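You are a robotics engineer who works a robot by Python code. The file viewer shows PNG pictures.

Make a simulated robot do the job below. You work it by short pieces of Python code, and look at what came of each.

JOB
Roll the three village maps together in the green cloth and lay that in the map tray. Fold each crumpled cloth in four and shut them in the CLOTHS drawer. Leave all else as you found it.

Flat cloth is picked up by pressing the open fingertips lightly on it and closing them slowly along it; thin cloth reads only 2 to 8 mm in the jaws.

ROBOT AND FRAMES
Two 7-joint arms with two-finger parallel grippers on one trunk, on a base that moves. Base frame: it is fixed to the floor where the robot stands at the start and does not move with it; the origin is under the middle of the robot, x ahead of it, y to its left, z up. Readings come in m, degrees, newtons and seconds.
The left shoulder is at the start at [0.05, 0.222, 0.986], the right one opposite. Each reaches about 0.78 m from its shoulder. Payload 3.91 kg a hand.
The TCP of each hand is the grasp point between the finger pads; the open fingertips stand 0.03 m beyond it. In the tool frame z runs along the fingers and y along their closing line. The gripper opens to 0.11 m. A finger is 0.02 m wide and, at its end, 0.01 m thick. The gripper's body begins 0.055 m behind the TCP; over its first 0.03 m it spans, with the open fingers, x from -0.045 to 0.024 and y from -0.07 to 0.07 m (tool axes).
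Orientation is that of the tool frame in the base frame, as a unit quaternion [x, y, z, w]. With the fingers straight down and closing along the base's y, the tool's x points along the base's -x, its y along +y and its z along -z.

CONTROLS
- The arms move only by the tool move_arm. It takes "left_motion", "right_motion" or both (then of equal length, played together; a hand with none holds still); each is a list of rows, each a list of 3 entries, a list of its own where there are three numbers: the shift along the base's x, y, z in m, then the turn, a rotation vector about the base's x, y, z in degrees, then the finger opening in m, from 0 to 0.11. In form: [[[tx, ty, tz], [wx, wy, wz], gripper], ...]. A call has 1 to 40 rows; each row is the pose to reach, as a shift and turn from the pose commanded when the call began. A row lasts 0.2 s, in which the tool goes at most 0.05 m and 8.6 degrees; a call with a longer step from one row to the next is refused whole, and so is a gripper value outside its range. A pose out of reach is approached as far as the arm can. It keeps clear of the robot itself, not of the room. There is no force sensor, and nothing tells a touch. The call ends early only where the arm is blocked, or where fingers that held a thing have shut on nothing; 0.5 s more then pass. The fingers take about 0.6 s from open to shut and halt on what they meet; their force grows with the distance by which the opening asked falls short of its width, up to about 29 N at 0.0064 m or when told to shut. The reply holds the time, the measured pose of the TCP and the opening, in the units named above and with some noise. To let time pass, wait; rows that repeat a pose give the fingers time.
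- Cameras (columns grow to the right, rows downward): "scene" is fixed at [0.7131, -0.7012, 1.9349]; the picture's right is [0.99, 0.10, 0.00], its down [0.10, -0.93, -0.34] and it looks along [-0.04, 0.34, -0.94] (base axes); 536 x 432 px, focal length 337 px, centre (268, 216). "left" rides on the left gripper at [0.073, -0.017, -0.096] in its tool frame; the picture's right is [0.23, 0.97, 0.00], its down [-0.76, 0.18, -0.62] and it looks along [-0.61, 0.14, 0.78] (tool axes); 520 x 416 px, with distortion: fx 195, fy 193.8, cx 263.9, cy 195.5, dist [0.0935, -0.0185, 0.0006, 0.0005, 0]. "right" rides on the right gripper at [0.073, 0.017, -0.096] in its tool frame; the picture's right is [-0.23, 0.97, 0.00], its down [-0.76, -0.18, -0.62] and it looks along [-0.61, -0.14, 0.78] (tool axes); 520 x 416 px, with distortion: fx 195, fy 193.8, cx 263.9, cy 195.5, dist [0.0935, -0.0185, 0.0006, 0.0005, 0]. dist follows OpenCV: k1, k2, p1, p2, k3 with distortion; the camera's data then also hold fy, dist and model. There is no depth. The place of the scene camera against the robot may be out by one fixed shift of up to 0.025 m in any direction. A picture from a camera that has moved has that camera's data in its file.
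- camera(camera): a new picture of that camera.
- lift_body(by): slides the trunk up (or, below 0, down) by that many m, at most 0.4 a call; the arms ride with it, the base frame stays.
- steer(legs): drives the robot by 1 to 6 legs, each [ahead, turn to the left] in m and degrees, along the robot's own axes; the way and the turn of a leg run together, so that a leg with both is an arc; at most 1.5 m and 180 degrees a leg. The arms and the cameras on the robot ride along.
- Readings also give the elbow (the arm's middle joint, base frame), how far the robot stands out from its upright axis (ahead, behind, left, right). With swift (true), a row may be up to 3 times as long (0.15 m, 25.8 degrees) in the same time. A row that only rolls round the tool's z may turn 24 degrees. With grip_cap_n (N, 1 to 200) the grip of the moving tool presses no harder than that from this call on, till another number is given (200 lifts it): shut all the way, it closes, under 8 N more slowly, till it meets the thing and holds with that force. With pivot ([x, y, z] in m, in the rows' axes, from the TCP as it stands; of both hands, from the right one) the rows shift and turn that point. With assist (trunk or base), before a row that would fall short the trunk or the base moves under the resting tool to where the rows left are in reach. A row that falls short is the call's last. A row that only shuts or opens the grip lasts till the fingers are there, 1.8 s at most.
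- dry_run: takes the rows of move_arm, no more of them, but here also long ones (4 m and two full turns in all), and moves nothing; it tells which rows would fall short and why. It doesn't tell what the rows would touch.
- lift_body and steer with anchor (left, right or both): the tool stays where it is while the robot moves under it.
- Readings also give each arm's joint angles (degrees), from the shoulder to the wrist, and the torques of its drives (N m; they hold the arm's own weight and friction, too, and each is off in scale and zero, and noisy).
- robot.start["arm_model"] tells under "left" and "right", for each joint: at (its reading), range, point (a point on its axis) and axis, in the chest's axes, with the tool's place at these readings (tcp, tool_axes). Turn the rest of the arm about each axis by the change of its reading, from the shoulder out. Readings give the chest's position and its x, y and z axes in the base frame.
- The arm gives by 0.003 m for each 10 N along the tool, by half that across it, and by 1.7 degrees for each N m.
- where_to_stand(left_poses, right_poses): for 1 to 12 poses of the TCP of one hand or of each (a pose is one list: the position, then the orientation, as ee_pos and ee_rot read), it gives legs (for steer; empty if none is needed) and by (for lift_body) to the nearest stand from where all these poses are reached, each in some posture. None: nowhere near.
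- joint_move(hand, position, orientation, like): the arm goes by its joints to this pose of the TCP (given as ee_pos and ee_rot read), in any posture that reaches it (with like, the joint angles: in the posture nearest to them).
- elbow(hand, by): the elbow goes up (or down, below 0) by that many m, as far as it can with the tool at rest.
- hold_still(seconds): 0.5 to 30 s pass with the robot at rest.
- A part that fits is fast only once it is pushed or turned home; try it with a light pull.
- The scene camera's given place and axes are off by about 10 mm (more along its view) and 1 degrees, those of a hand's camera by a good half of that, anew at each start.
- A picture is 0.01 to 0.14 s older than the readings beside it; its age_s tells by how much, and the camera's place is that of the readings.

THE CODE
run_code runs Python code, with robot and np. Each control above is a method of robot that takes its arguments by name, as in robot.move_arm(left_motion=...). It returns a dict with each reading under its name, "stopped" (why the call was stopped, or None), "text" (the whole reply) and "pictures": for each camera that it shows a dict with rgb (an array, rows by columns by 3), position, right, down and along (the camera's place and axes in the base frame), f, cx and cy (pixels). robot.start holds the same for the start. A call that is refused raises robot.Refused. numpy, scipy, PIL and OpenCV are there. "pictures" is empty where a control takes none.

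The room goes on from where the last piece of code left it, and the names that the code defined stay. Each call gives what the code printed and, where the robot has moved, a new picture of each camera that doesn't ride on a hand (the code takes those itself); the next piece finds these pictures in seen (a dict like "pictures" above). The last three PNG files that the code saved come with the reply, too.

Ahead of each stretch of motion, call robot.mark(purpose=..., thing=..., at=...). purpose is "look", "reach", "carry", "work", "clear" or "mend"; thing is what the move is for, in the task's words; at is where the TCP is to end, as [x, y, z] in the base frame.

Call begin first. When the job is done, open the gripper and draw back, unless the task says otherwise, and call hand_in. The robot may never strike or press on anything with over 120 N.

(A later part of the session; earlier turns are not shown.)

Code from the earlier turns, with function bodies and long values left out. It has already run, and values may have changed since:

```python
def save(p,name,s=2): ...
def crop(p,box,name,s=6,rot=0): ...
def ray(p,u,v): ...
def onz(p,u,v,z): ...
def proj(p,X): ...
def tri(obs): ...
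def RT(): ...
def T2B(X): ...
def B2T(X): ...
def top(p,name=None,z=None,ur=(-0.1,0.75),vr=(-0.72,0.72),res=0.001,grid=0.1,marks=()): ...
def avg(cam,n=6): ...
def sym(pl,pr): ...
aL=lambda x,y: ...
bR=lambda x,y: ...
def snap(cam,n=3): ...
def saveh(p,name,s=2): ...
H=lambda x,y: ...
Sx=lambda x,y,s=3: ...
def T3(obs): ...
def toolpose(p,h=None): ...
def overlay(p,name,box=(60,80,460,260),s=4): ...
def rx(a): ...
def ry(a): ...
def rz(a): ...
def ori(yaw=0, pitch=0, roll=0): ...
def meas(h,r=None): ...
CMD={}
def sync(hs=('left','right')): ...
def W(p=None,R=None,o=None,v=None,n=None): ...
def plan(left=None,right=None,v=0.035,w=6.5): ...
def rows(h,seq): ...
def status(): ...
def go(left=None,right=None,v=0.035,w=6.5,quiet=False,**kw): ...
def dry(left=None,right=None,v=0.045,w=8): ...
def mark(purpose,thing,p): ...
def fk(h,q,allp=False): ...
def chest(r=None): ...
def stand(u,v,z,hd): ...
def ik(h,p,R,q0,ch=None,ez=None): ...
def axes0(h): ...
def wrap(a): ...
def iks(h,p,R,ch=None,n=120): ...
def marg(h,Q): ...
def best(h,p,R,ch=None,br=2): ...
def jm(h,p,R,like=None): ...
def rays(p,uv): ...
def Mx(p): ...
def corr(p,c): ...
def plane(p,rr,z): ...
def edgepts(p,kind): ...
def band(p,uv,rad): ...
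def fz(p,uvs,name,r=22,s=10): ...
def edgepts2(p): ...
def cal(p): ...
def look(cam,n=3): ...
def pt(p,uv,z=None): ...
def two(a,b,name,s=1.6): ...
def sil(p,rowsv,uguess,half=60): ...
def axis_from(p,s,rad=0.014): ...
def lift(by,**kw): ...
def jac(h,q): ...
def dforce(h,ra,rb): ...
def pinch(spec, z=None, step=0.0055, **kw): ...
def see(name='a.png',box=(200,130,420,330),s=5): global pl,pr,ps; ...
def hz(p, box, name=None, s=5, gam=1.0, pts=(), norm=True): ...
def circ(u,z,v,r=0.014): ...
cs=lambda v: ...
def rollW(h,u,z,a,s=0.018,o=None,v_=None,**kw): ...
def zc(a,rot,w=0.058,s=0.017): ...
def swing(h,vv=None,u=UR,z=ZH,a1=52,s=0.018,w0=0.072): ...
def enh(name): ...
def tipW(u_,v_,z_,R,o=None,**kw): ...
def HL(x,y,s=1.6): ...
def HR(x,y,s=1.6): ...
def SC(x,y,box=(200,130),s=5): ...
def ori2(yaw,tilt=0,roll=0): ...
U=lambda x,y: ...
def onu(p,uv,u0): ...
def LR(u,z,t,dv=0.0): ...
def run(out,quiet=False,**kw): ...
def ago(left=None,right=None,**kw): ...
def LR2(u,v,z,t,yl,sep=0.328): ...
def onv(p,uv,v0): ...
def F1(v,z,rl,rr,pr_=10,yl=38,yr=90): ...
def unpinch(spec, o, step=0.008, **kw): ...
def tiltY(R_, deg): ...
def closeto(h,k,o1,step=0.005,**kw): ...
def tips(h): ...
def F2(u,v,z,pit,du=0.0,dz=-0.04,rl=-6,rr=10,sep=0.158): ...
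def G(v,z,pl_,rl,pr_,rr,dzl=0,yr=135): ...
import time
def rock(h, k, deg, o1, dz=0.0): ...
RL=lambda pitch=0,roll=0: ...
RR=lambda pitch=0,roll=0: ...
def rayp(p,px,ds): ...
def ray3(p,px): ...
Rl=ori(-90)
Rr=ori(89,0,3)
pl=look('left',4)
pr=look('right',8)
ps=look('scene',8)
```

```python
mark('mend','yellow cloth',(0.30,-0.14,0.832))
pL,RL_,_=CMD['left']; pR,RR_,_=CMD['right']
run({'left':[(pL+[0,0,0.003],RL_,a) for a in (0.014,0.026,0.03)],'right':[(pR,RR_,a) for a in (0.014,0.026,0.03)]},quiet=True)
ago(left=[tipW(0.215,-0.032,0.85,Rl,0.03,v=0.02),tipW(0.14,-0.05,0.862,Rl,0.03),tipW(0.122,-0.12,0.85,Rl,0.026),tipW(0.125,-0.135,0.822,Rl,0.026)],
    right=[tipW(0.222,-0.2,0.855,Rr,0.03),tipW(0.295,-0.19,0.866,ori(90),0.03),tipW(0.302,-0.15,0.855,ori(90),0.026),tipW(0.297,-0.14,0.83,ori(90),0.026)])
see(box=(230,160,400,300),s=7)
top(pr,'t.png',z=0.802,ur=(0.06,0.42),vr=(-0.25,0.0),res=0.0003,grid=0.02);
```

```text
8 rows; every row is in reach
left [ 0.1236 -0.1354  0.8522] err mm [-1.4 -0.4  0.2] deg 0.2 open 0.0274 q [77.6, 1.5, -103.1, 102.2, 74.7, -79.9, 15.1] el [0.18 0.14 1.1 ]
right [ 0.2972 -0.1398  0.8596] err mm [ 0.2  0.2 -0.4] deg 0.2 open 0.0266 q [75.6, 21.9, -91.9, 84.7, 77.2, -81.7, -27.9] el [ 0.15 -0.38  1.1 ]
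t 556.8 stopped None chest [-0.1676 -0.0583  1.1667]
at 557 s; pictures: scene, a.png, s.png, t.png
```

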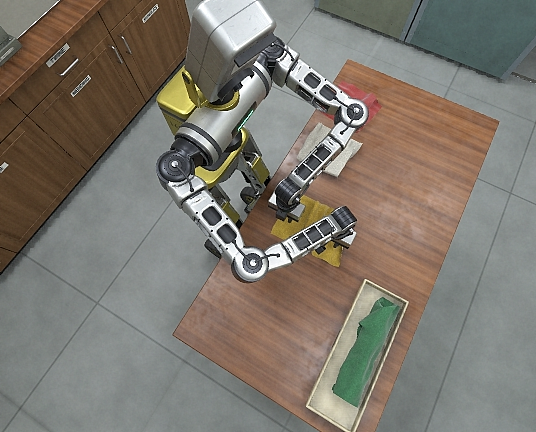

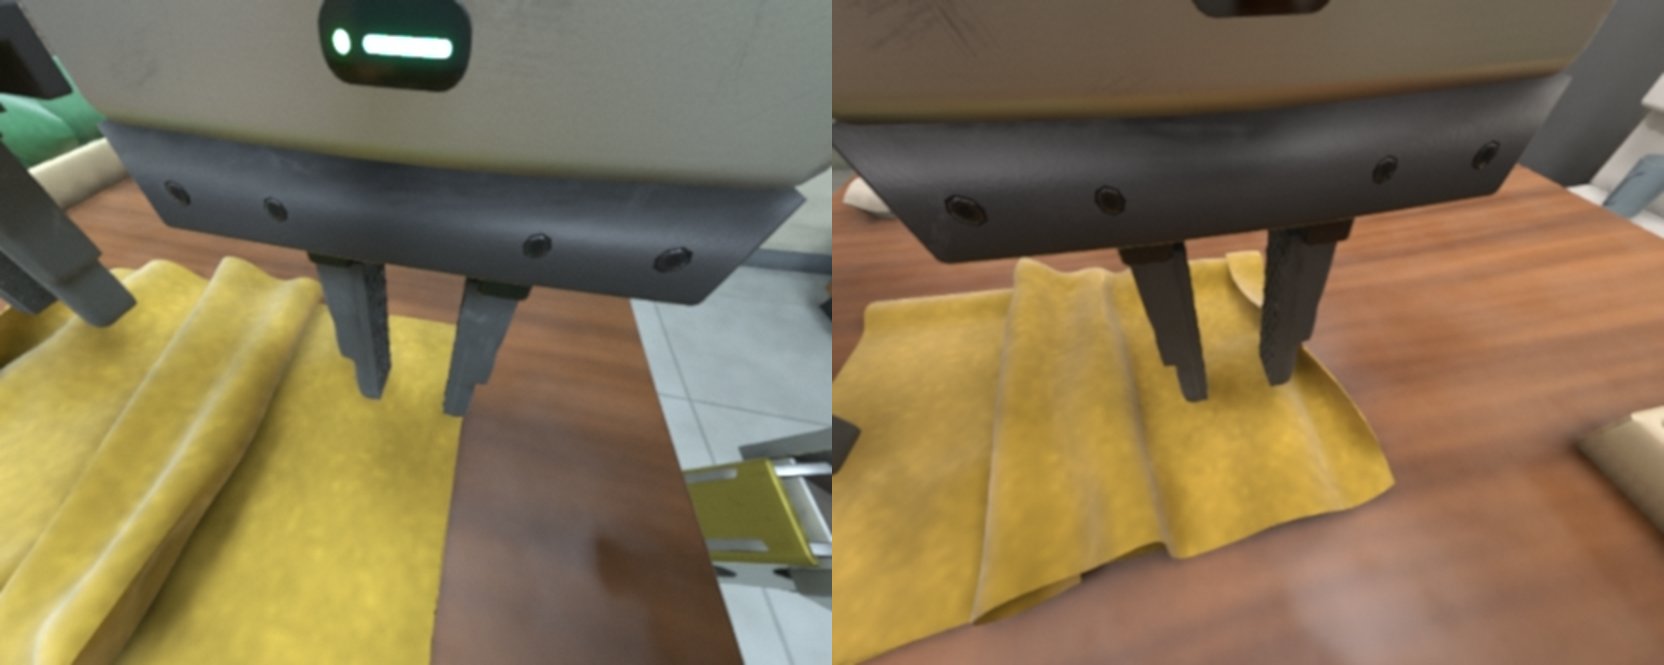

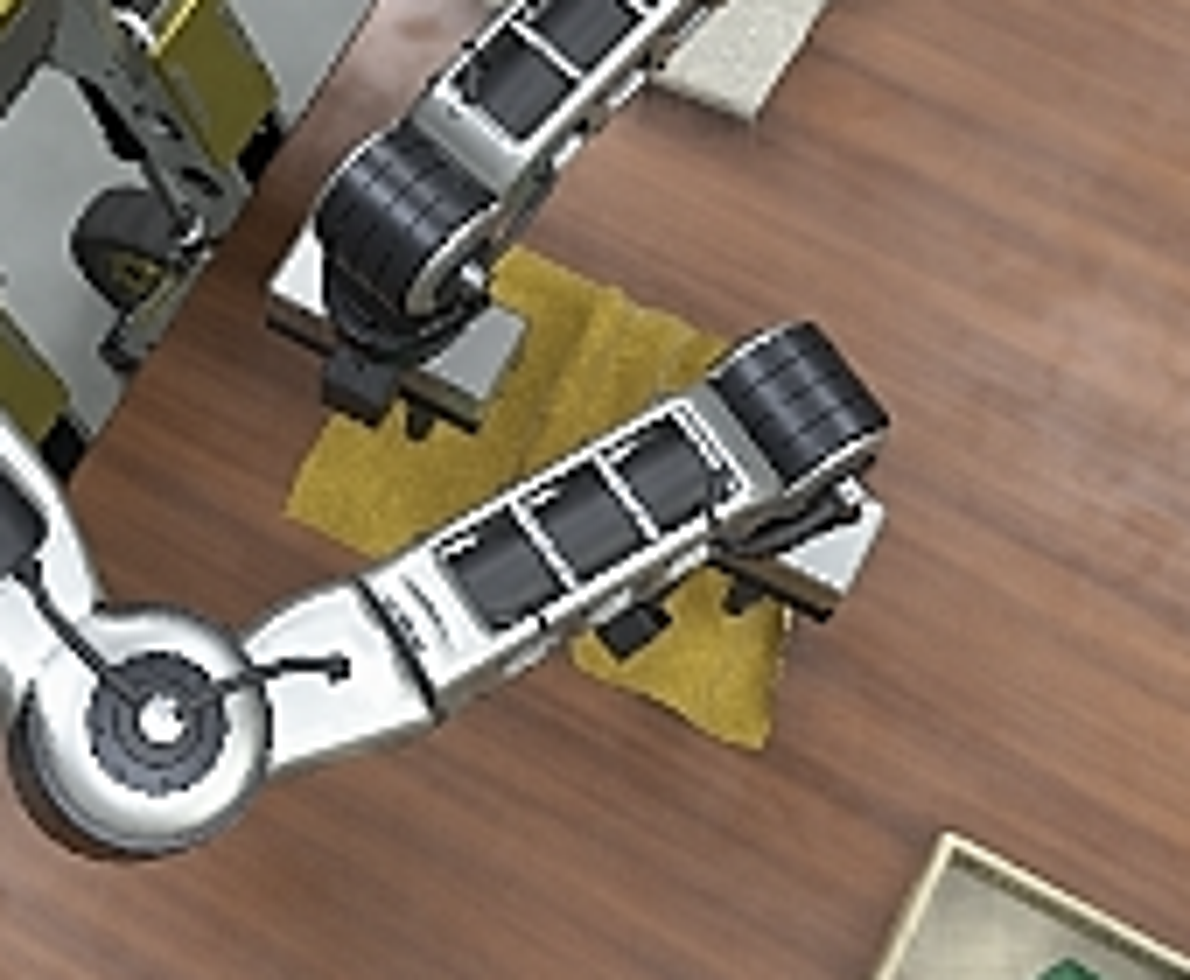

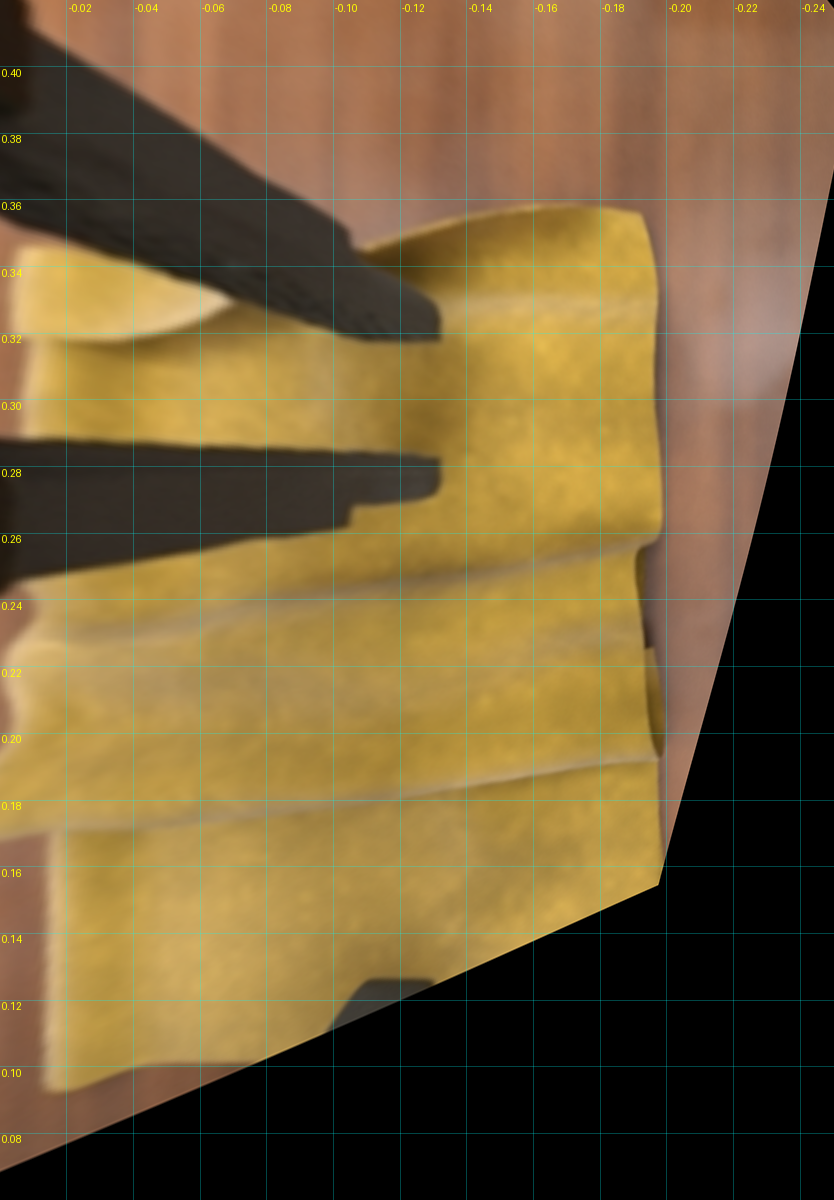

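```python
go(left=[tipW(0.131,-0.128,0.8008,Rl,0.026,v=0.01)],right=[tipW(0.297,-0.13,0.8012,ori(90),0.026,v=0.01)],quiet=True)
tips('left');tips('right')
ago(left=[tipW(0.088,-0.128,0.8008,Rl,0.026,v=0.007)],right=[tipW(0.337,-0.13,0.8012,ori(90),0.026,v=0.007)])
see(box=(230,160,400,300),s=7)
top(pr,'t.png',z=0.802,ur=(0.06,0.42),vr=(-0.25,0.0),res=0.0003,grid=0.02);
```

```text
left tilt deg (+y finger lower) -0.03 tilt x 0.16 +y tip [ 0.146  -0.1284  0.8019] -y tip [ 0.1135 -0.1284  0.8019]
right tilt deg (+y finger lower) 0.10 tilt x -0.06 +y tip [ 0.2814 -0.1299  0.8018] -y tip [ 0.3132 -0.1298  0.8018]
7 rows; every row is in reach
left [ 0.0873 -0.1281  0.832 ] err mm [-0.7 -0.1  1.2] deg 0.3 open 0.0238 q [74.3, 1.3, -106.1, 107.2, 69.5, -79.6, 21.9] el [0.17 0.14 1.08]
right [ 0.3369 -0.1297  0.8318] err mm [-0.1  0.3  0.6] deg 0.3 open 0.0262 q [73.2, 14.6, -91.4, 68.4, 76.7, -78.9, -36.6] el [ 0.16 -0.35  1.08]
t 560.0 stopped None chest [-0.1679 -0.0583  1.1667]
at 560 s; pictures: scene, a.png, s.png, t.png
```

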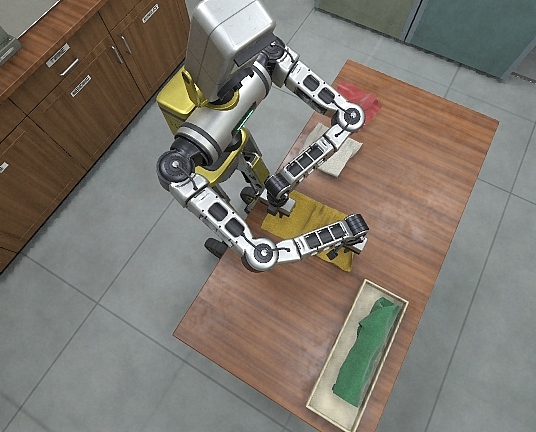

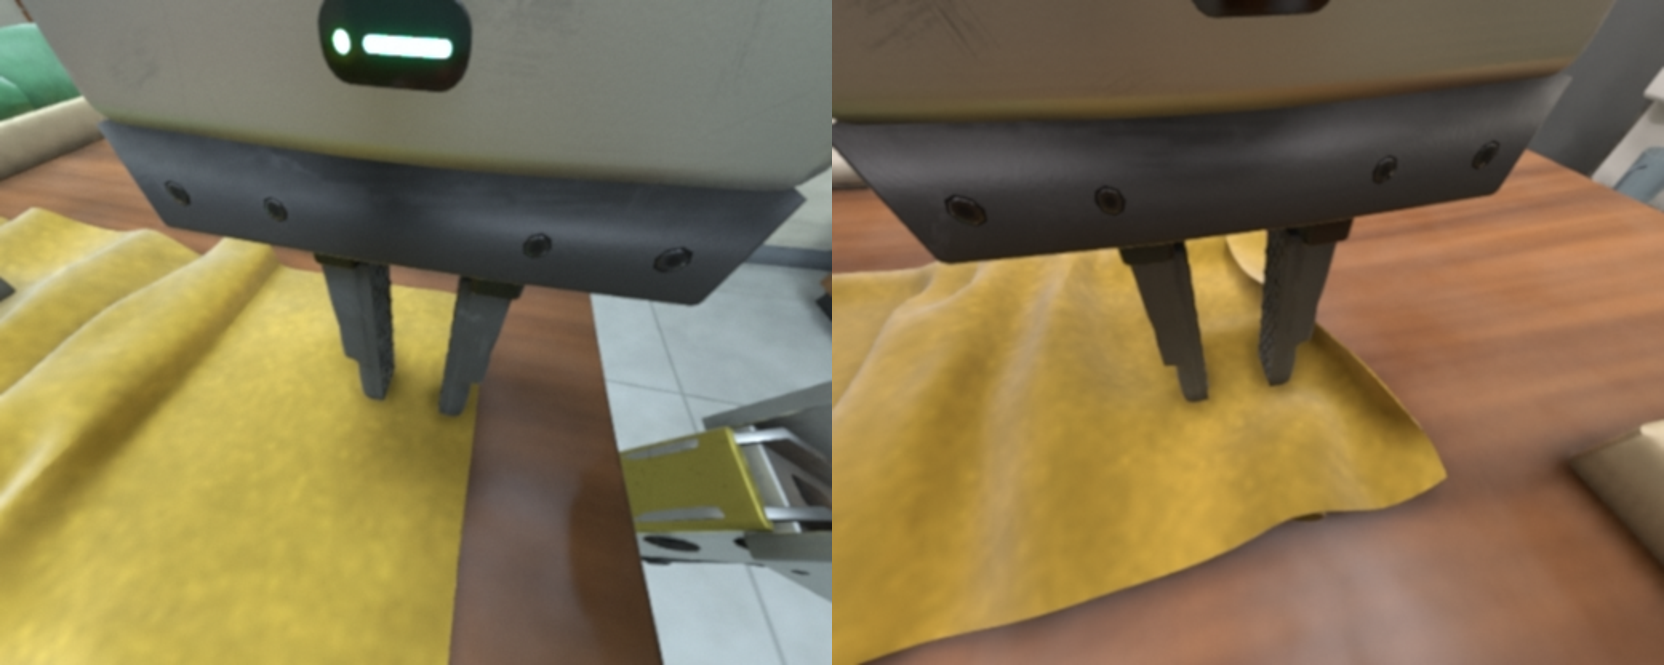

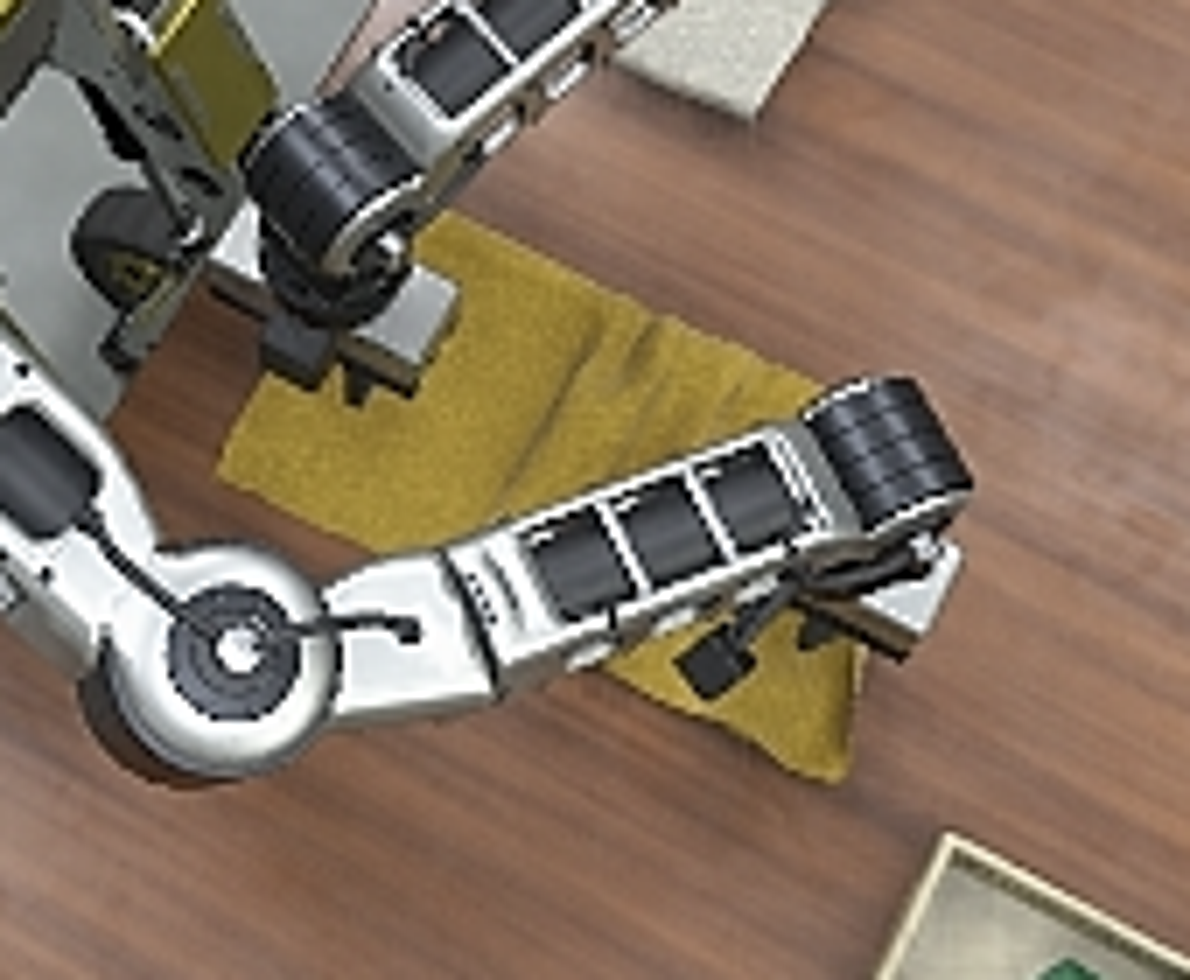

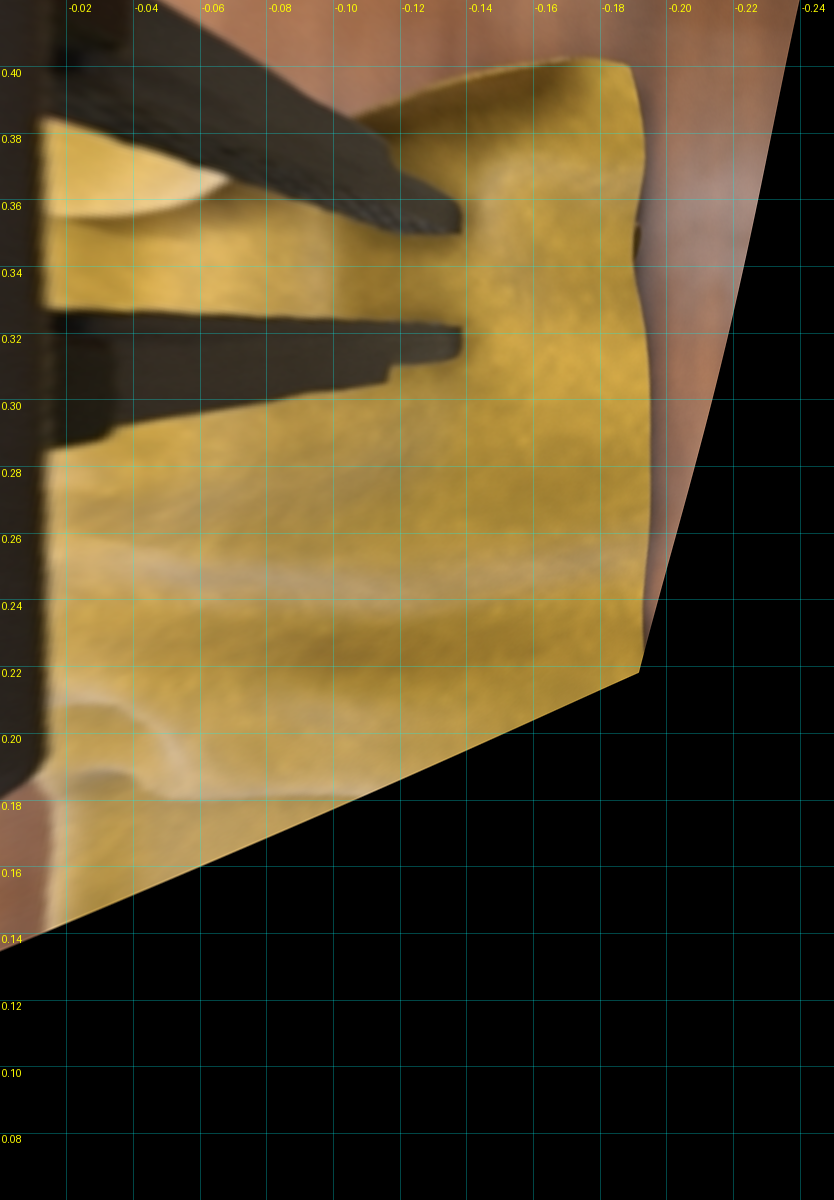

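```python
go(left=[tipW(0.08,-0.128,0.8008,Rl,0.026,v=0.007)],right=[tipW(0.342,-0.13,0.8012,ori(90),0.026,v=0.007)],quiet=True)
mark('reach','yellow cloth middle',(0.222,-0.186,0.83))
Rr=ori(91)
ago(left=[tipW(0.08,-0.125,0.83,Rl,0.03,v=0.02),tipW(0.12,-0.05,0.852,Rl,0.045),tipW(0.20,-0.03,0.848,Rl,0.056),tipW(0.216,-0.03,0.83,Rl,0.056)],
    right=[tipW(0.342,-0.135,0.835,ori(90),0.03),tipW(0.325,-0.185,0.855,Rr,0.045),tipW(0.24,-0.19,0.85,Rr,0.056),tipW(0.222,-0.19,0.828,Rr,0.056)])
see(box=None)
top(pl,'t.png',z=0.803,ur=(0.02,0.42),vr=(-0.14,0.03),res=0.0004,grid=0.02);
top(pr,'t2.png',z=0.799,ur=(0.02,0.42),vr=(-0.25,-0.08),res=0.0004,grid=0.02);
```

```text
7 rows; every row is in reach
left [ 0.2151 -0.0295  0.8602] err mm [-0.9  0.5  0.2] deg 0.3 open 0.0564 q [80.7, 21.9, -101.7, 102.7, 78.1, -77.4, -5.6] el [0.17 0.25 1.12]
right [ 0.2216 -0.1897  0.8582] err mm [-0.4  0.3  0.2] deg 0.4 open 0.0562 q [73.9, 37.0, -93.8, 108.1, 73.0, -81.4, -19.6] el [ 0.11 -0.45  1.1 ]
t 563.3 stopped None chest [-0.1675 -0.0584  1.1676]
at 563 s; pictures: scene, a.png, t.png, t2.png
```

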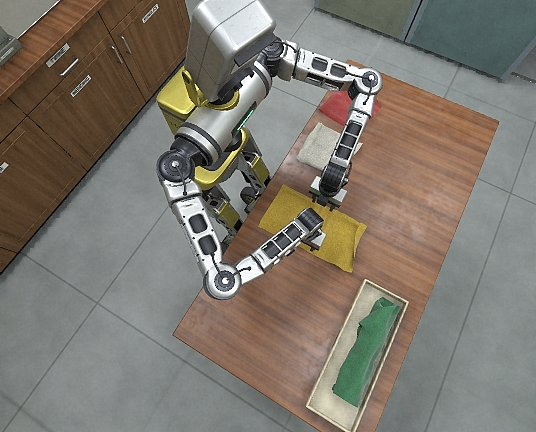

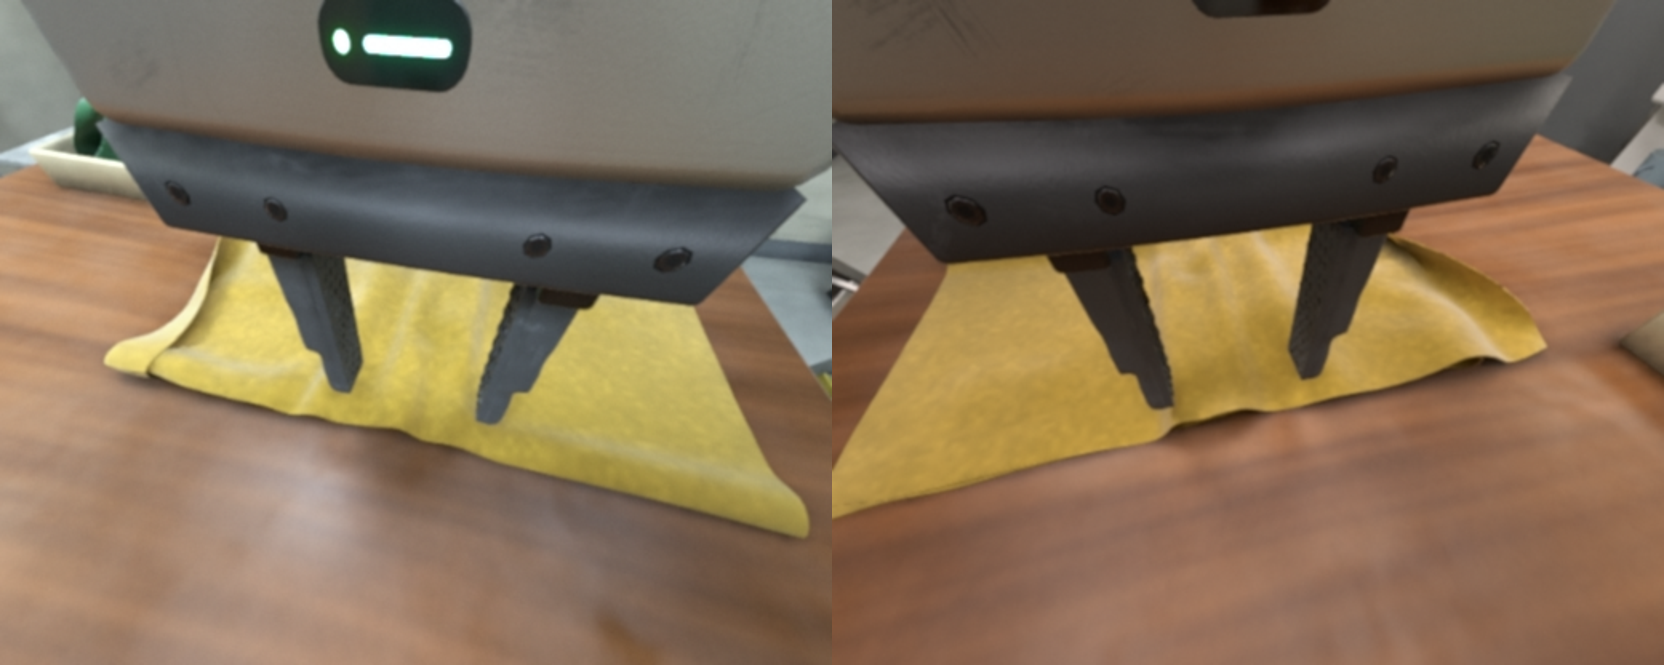

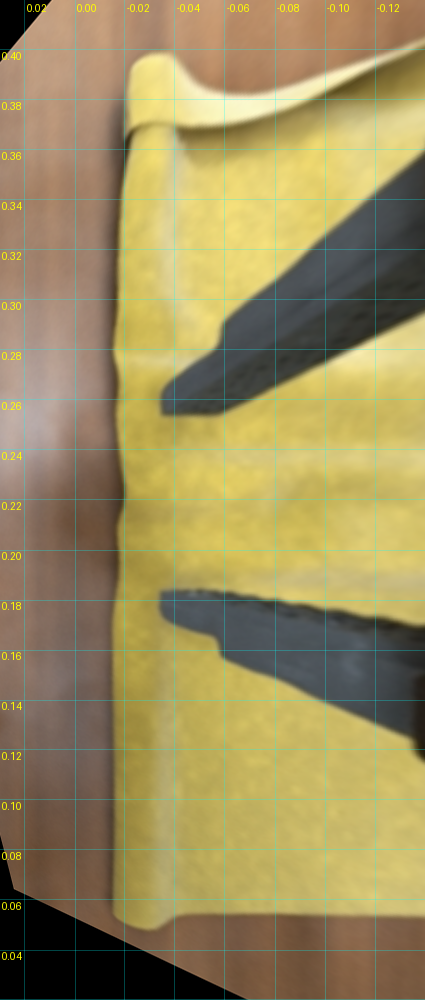

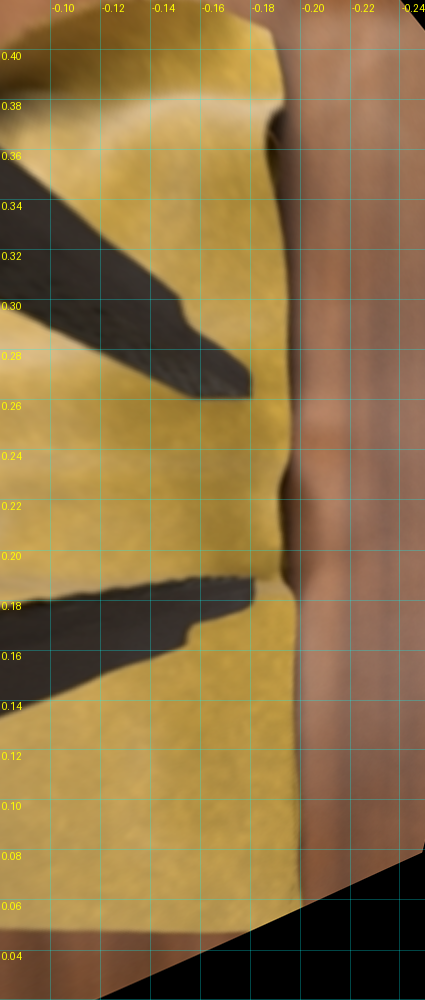

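```python
pr=look('right',16); hz(pr,(170,235,320,290),'z.png',s=10,gam=0.45)
hz(pr,(0,260,200,340),'z2.png',s=7,gam=0.6);
```

```text
at 563 s; pictures: z.png, z2.png
```

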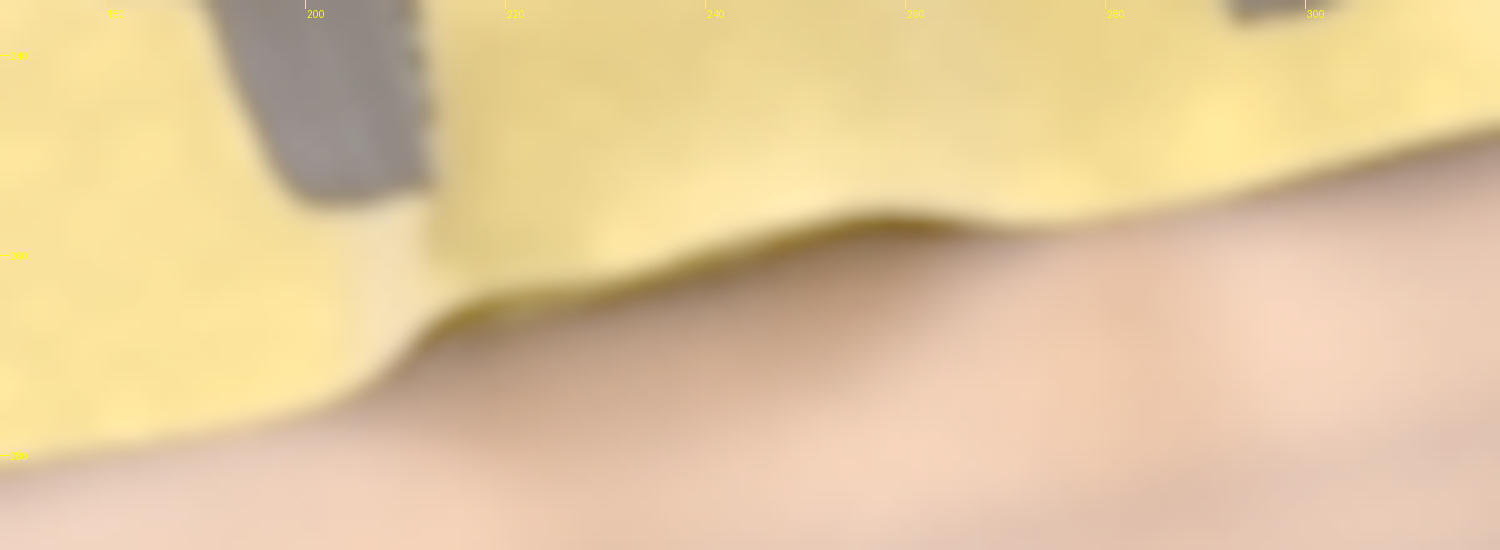

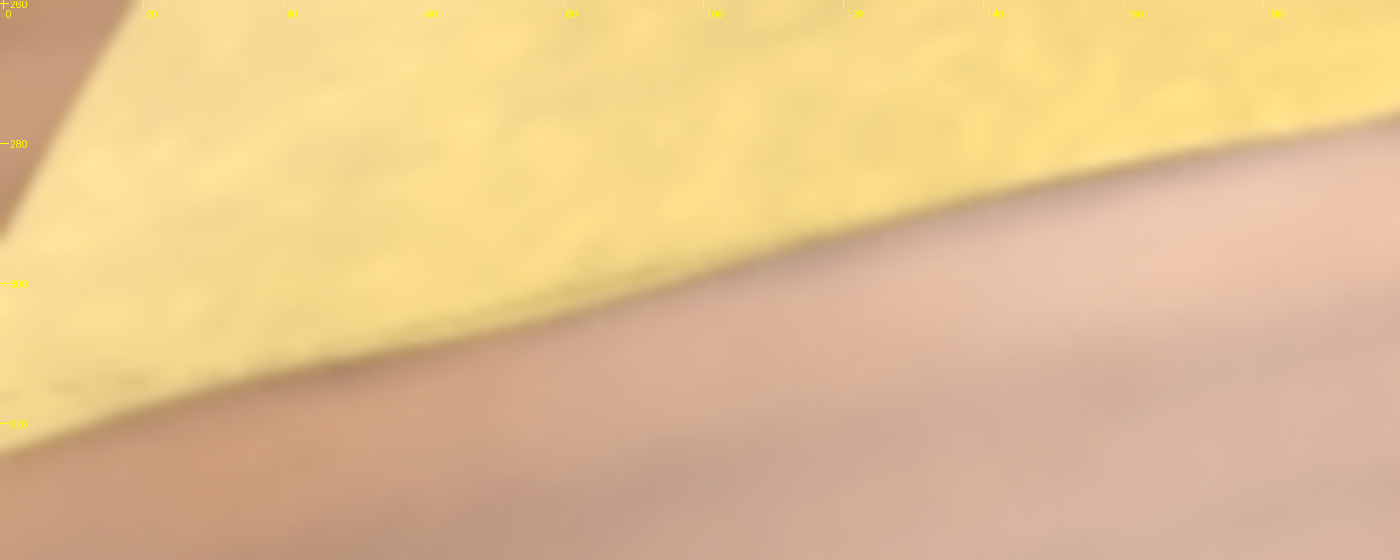

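```python
go(left=[tipW(0.222,-0.026,0.8003,Rl,0.056,v=0.01)],right=[tipW(0.226,-0.185,0.7995,Rr,0.056,v=0.01)],quiet=True)
tips('left');tips('right')
pL,RL_,_=CMD['left']; pR,RR_,_=CMD['right']
os_=[0.051,0.046,0.041,0.036,0.031]
run({'left':[(pL,RL_,a) for a in os_],'right':[(pR,RR_,a) for a in os_]})
pr=look('right',6); hz(pr,(170,190,350,310),'z.png',s=7,gam=0.6)
pl=look('left',6); hz(pl,(170,190,350,310),'z2.png',s=7,gam=0.8);
```

```text
left tilt deg (+y finger lower) -0.00 tilt x -0.00 +y tip [ 0.2532 -0.0261  0.8015] -y tip [ 0.1888 -0.0258  0.8015]
right tilt deg (+y finger lower) 0.19 tilt x -0.13 +y tip [ 0.1941 -0.1851  0.8017] -y tip [ 0.2585 -0.1841  0.8019]
left [ 0.2209 -0.0262  0.8316] err mm [-1.1 -0.2  1.3] deg 0.4 open 0.0300 q [77.6, 21.8, -103.2, 99.6, 75.0, -74.5, -7.0] el [0.17 0.25 1.1 ]
right [ 0.2265 -0.184   0.8317] err mm [0.5 1.  2.2] deg 0.3 open 0.0293 q [71.2, 34.7, -94.9, 103.8, 71.0, -79.0, -21.1] el [ 0.11 -0.44  1.08]
t 566.4 stopped None chest [-0.1682 -0.0583  1.1675]
at 566 s; pictures: scene, z.png, z2.png
```

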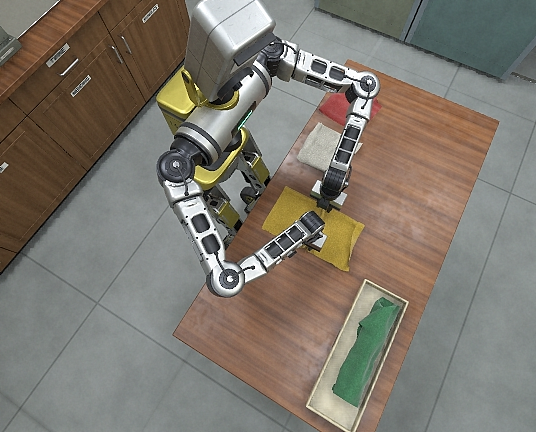

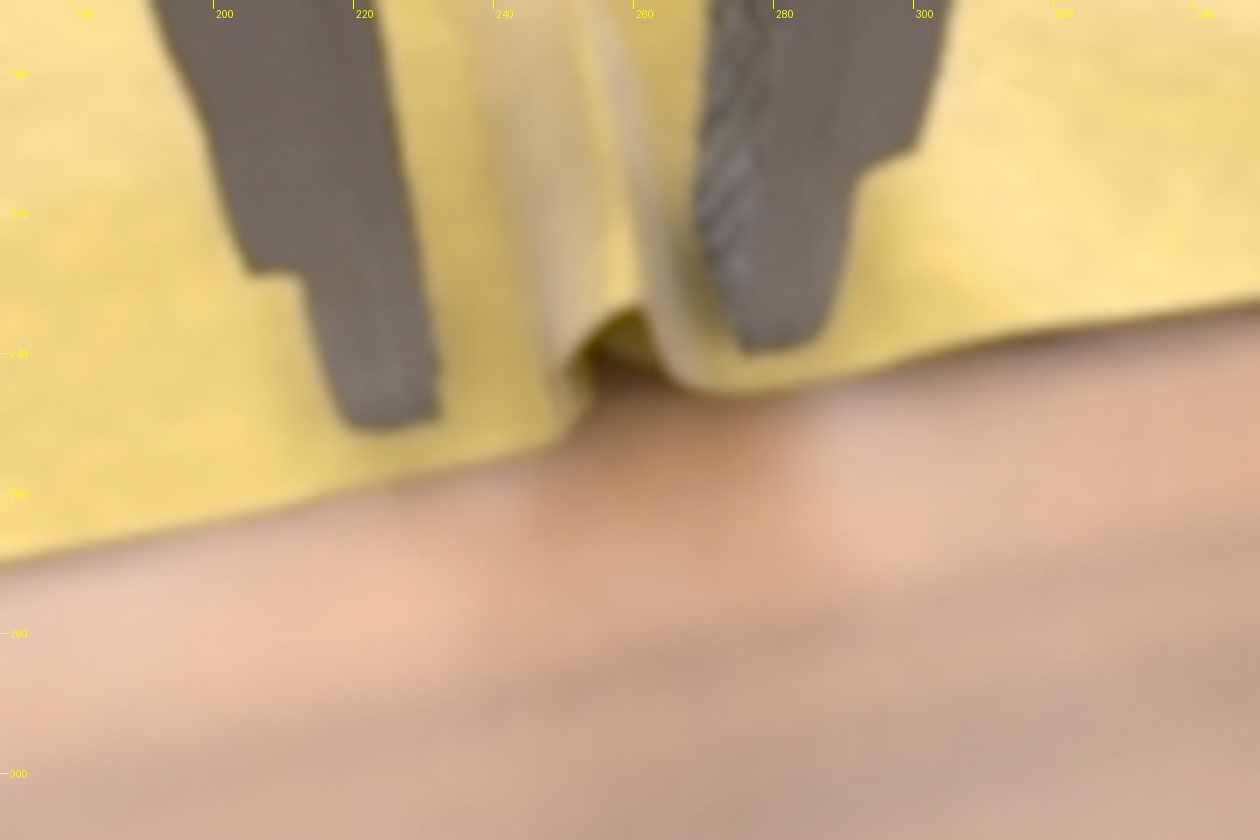

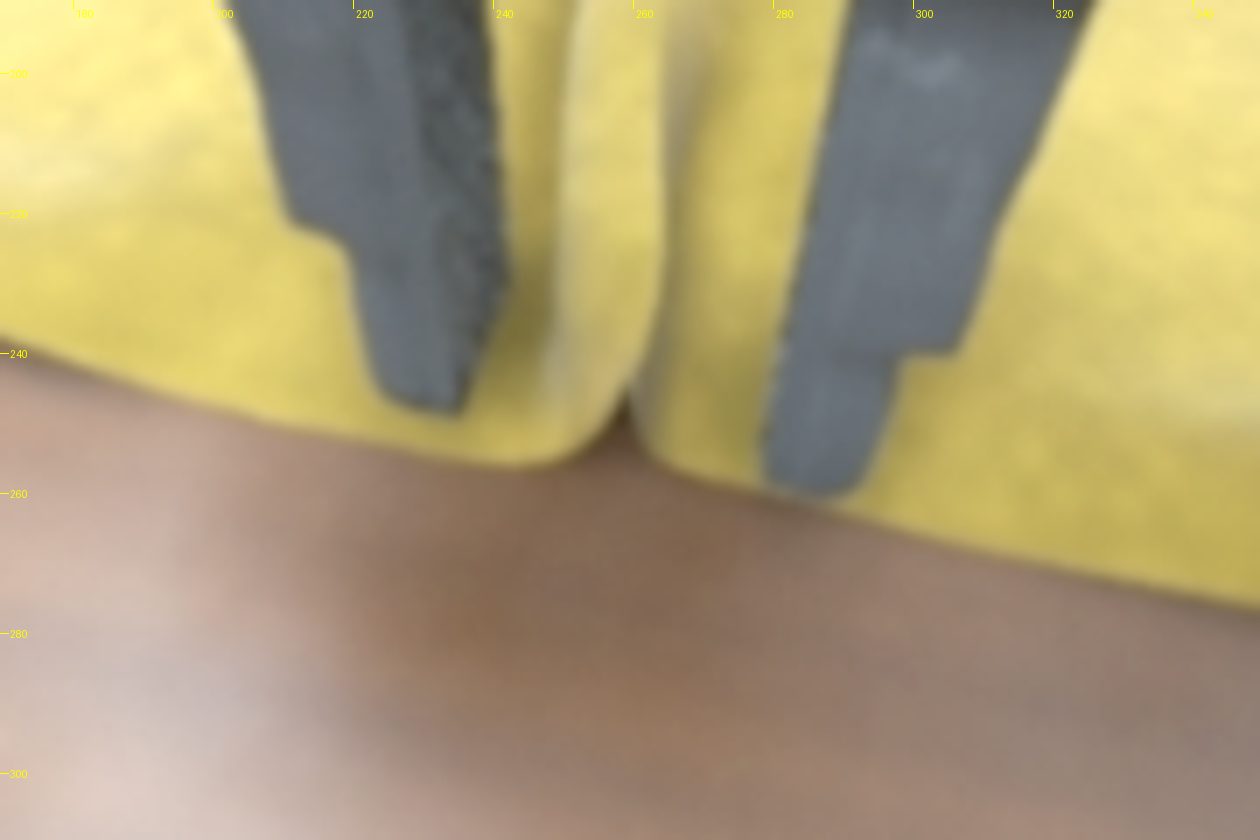

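```python
pinch({'left':0,'right':0},step=0.005)
pr=look('right',6); hz(pr,(200,190,320,280),'z.png',s=8,gam=0.6)
pl=look('left',6); hz(pl,(200,200,320,290),'z2.png',s=8,gam=0.8);
```

```text
left [ 0.2205 -0.0266  0.8318] err mm [-1.5 -0.6  1.5] deg 0.3 open 0.0031 q [77.6, 21.7, -103.2, 99.7, 75.0, -74.6, -6.7] el [0.17 0.25 1.1 ]
right [ 0.2271 -0.1837  0.8319] err mm [1.1 1.3 2.4] deg 0.4 open 0.0034 q [71.2, 34.6, -94.9, 103.9, 70.6, -79.0, -21.1] el [ 0.11 -0.44  1.08]
t 573.2 stopped None chest [-0.168  -0.0584  1.1675]
at 573 s; pictures: scene, z.png, z2.png
```

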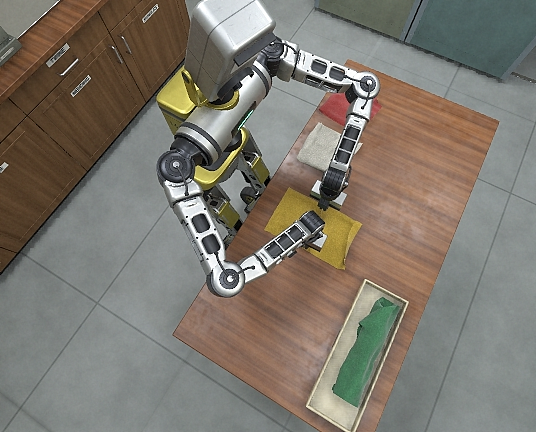

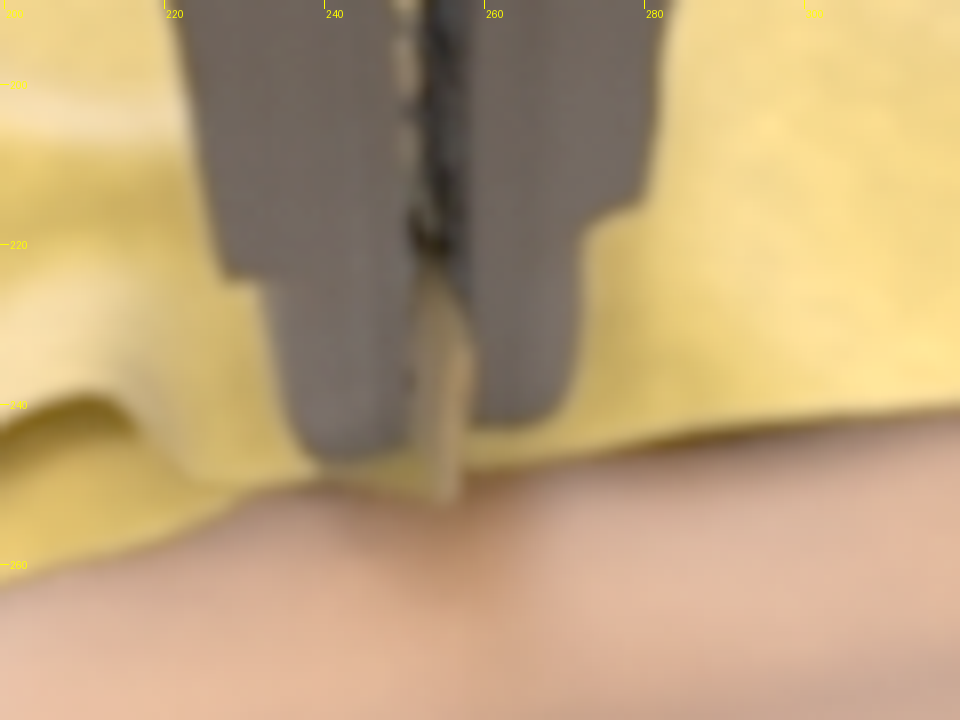

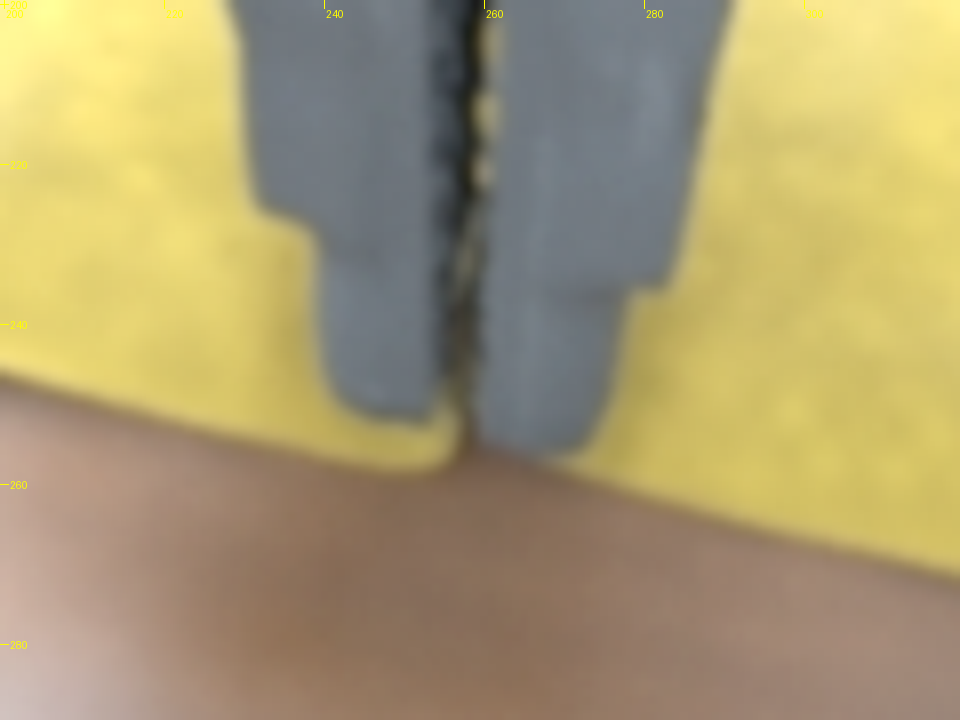

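```python
mark('work','yellow cloth',(0.226,-0.185,0.87))
ago(left=[tipW(0.222,-0.026,0.835,Rl,0.0,v=0.012)],right=[tipW(0.226,-0.186,0.835,Rr,0.0)])
pr=look('right',6); hz(pr,(130,180,400,330),'z.png',s=5,gam=0.6);
```

```text
3 rows; every row is in reach
left [ 0.2211 -0.0259  0.8658] err mm [-0.9  0.1  0.8] deg 0.3 open 0.0031 q [81.8, 22.6, -101.8, 102.7, 78.9, -77.2, -6.1] el [0.17 0.25 1.12]
right [ 0.226  -0.1857  0.8649] err mm [-0.   0.3 -0.1] deg 0.4 open 0.0034 q [74.2, 36.0, -92.6, 107.1, 74.1, -82.8, -20.5] el [ 0.11 -0.45  1.1 ]
t 574.3 stopped None chest [-0.1675 -0.0584  1.1672]
at 574 s; pictures: scene, z.png
```

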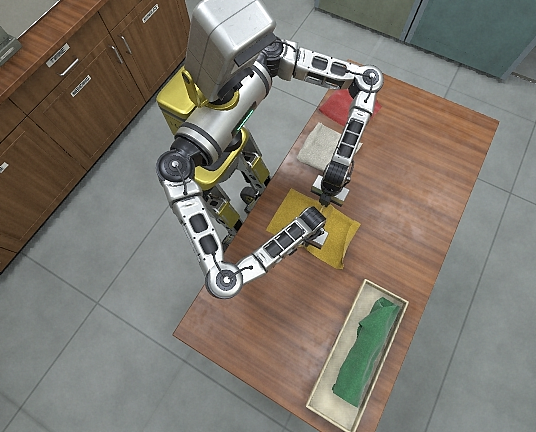

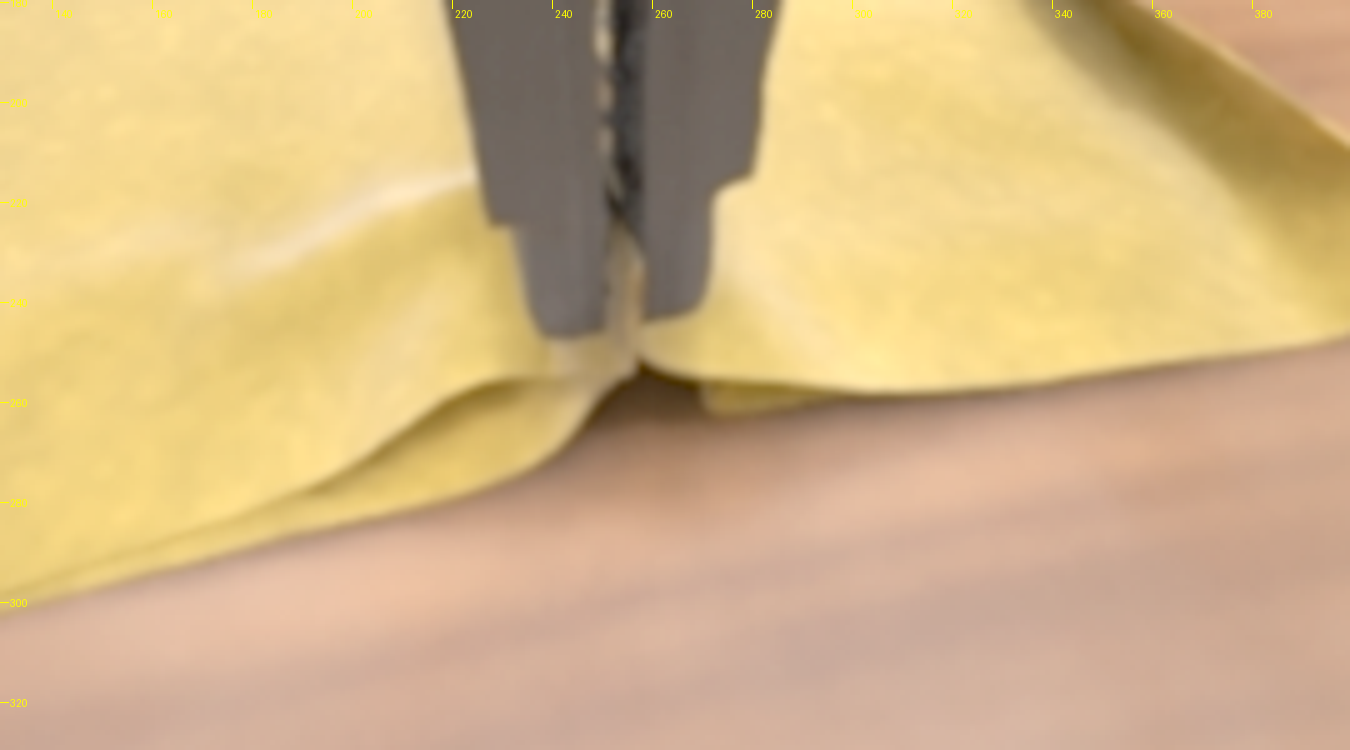

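```python
mark('work','yellow cloth',(0.26,0.06,1.02))
R_=[tipW(0.228,-0.184,0.93,ori(90),0.0),tipW(0.245,-0.15,0.985,RR(4,0),0.0),tipW(0.265,-0.10,0.99,RR(8,0),0.0,v=0.022)]
L_=[tipW(0.226,-0.023,0.93,RL(),0.0),tipW(0.245,0.012,0.985,RL(4,0),0.0),tipW(0.265,0.062,0.99,RL(8,0),0.0,v=0.022)]
ago(left=L_,right=R_,v=0.026)
time.sleep(1.5)
see(box=(260,120,420,270),s=6)
```

```text
7 rows; every row is in reach
left [0.26   0.0623 1.02  ] err mm [-0.8  0.3  0.3] deg 0.2 open 0.0031 q [97.4, 40.4, -90.7, 111.9, 89.1, -89.2, -16.8] el [0.13 0.33 1.2 ]
right [ 0.2614 -0.0992  1.0198] err mm [0.5 0.8 0.1] deg 0.2 open 0.0034 q [91.3, 20.3, -83.8, 100.4, 84.6, -94.9, -12.2] el [ 0.16 -0.37  1.18]
t 576.5 stopped None chest [-0.1675 -0.0585  1.167 ]
at 577 s; pictures: scene, a.png, s.png
```

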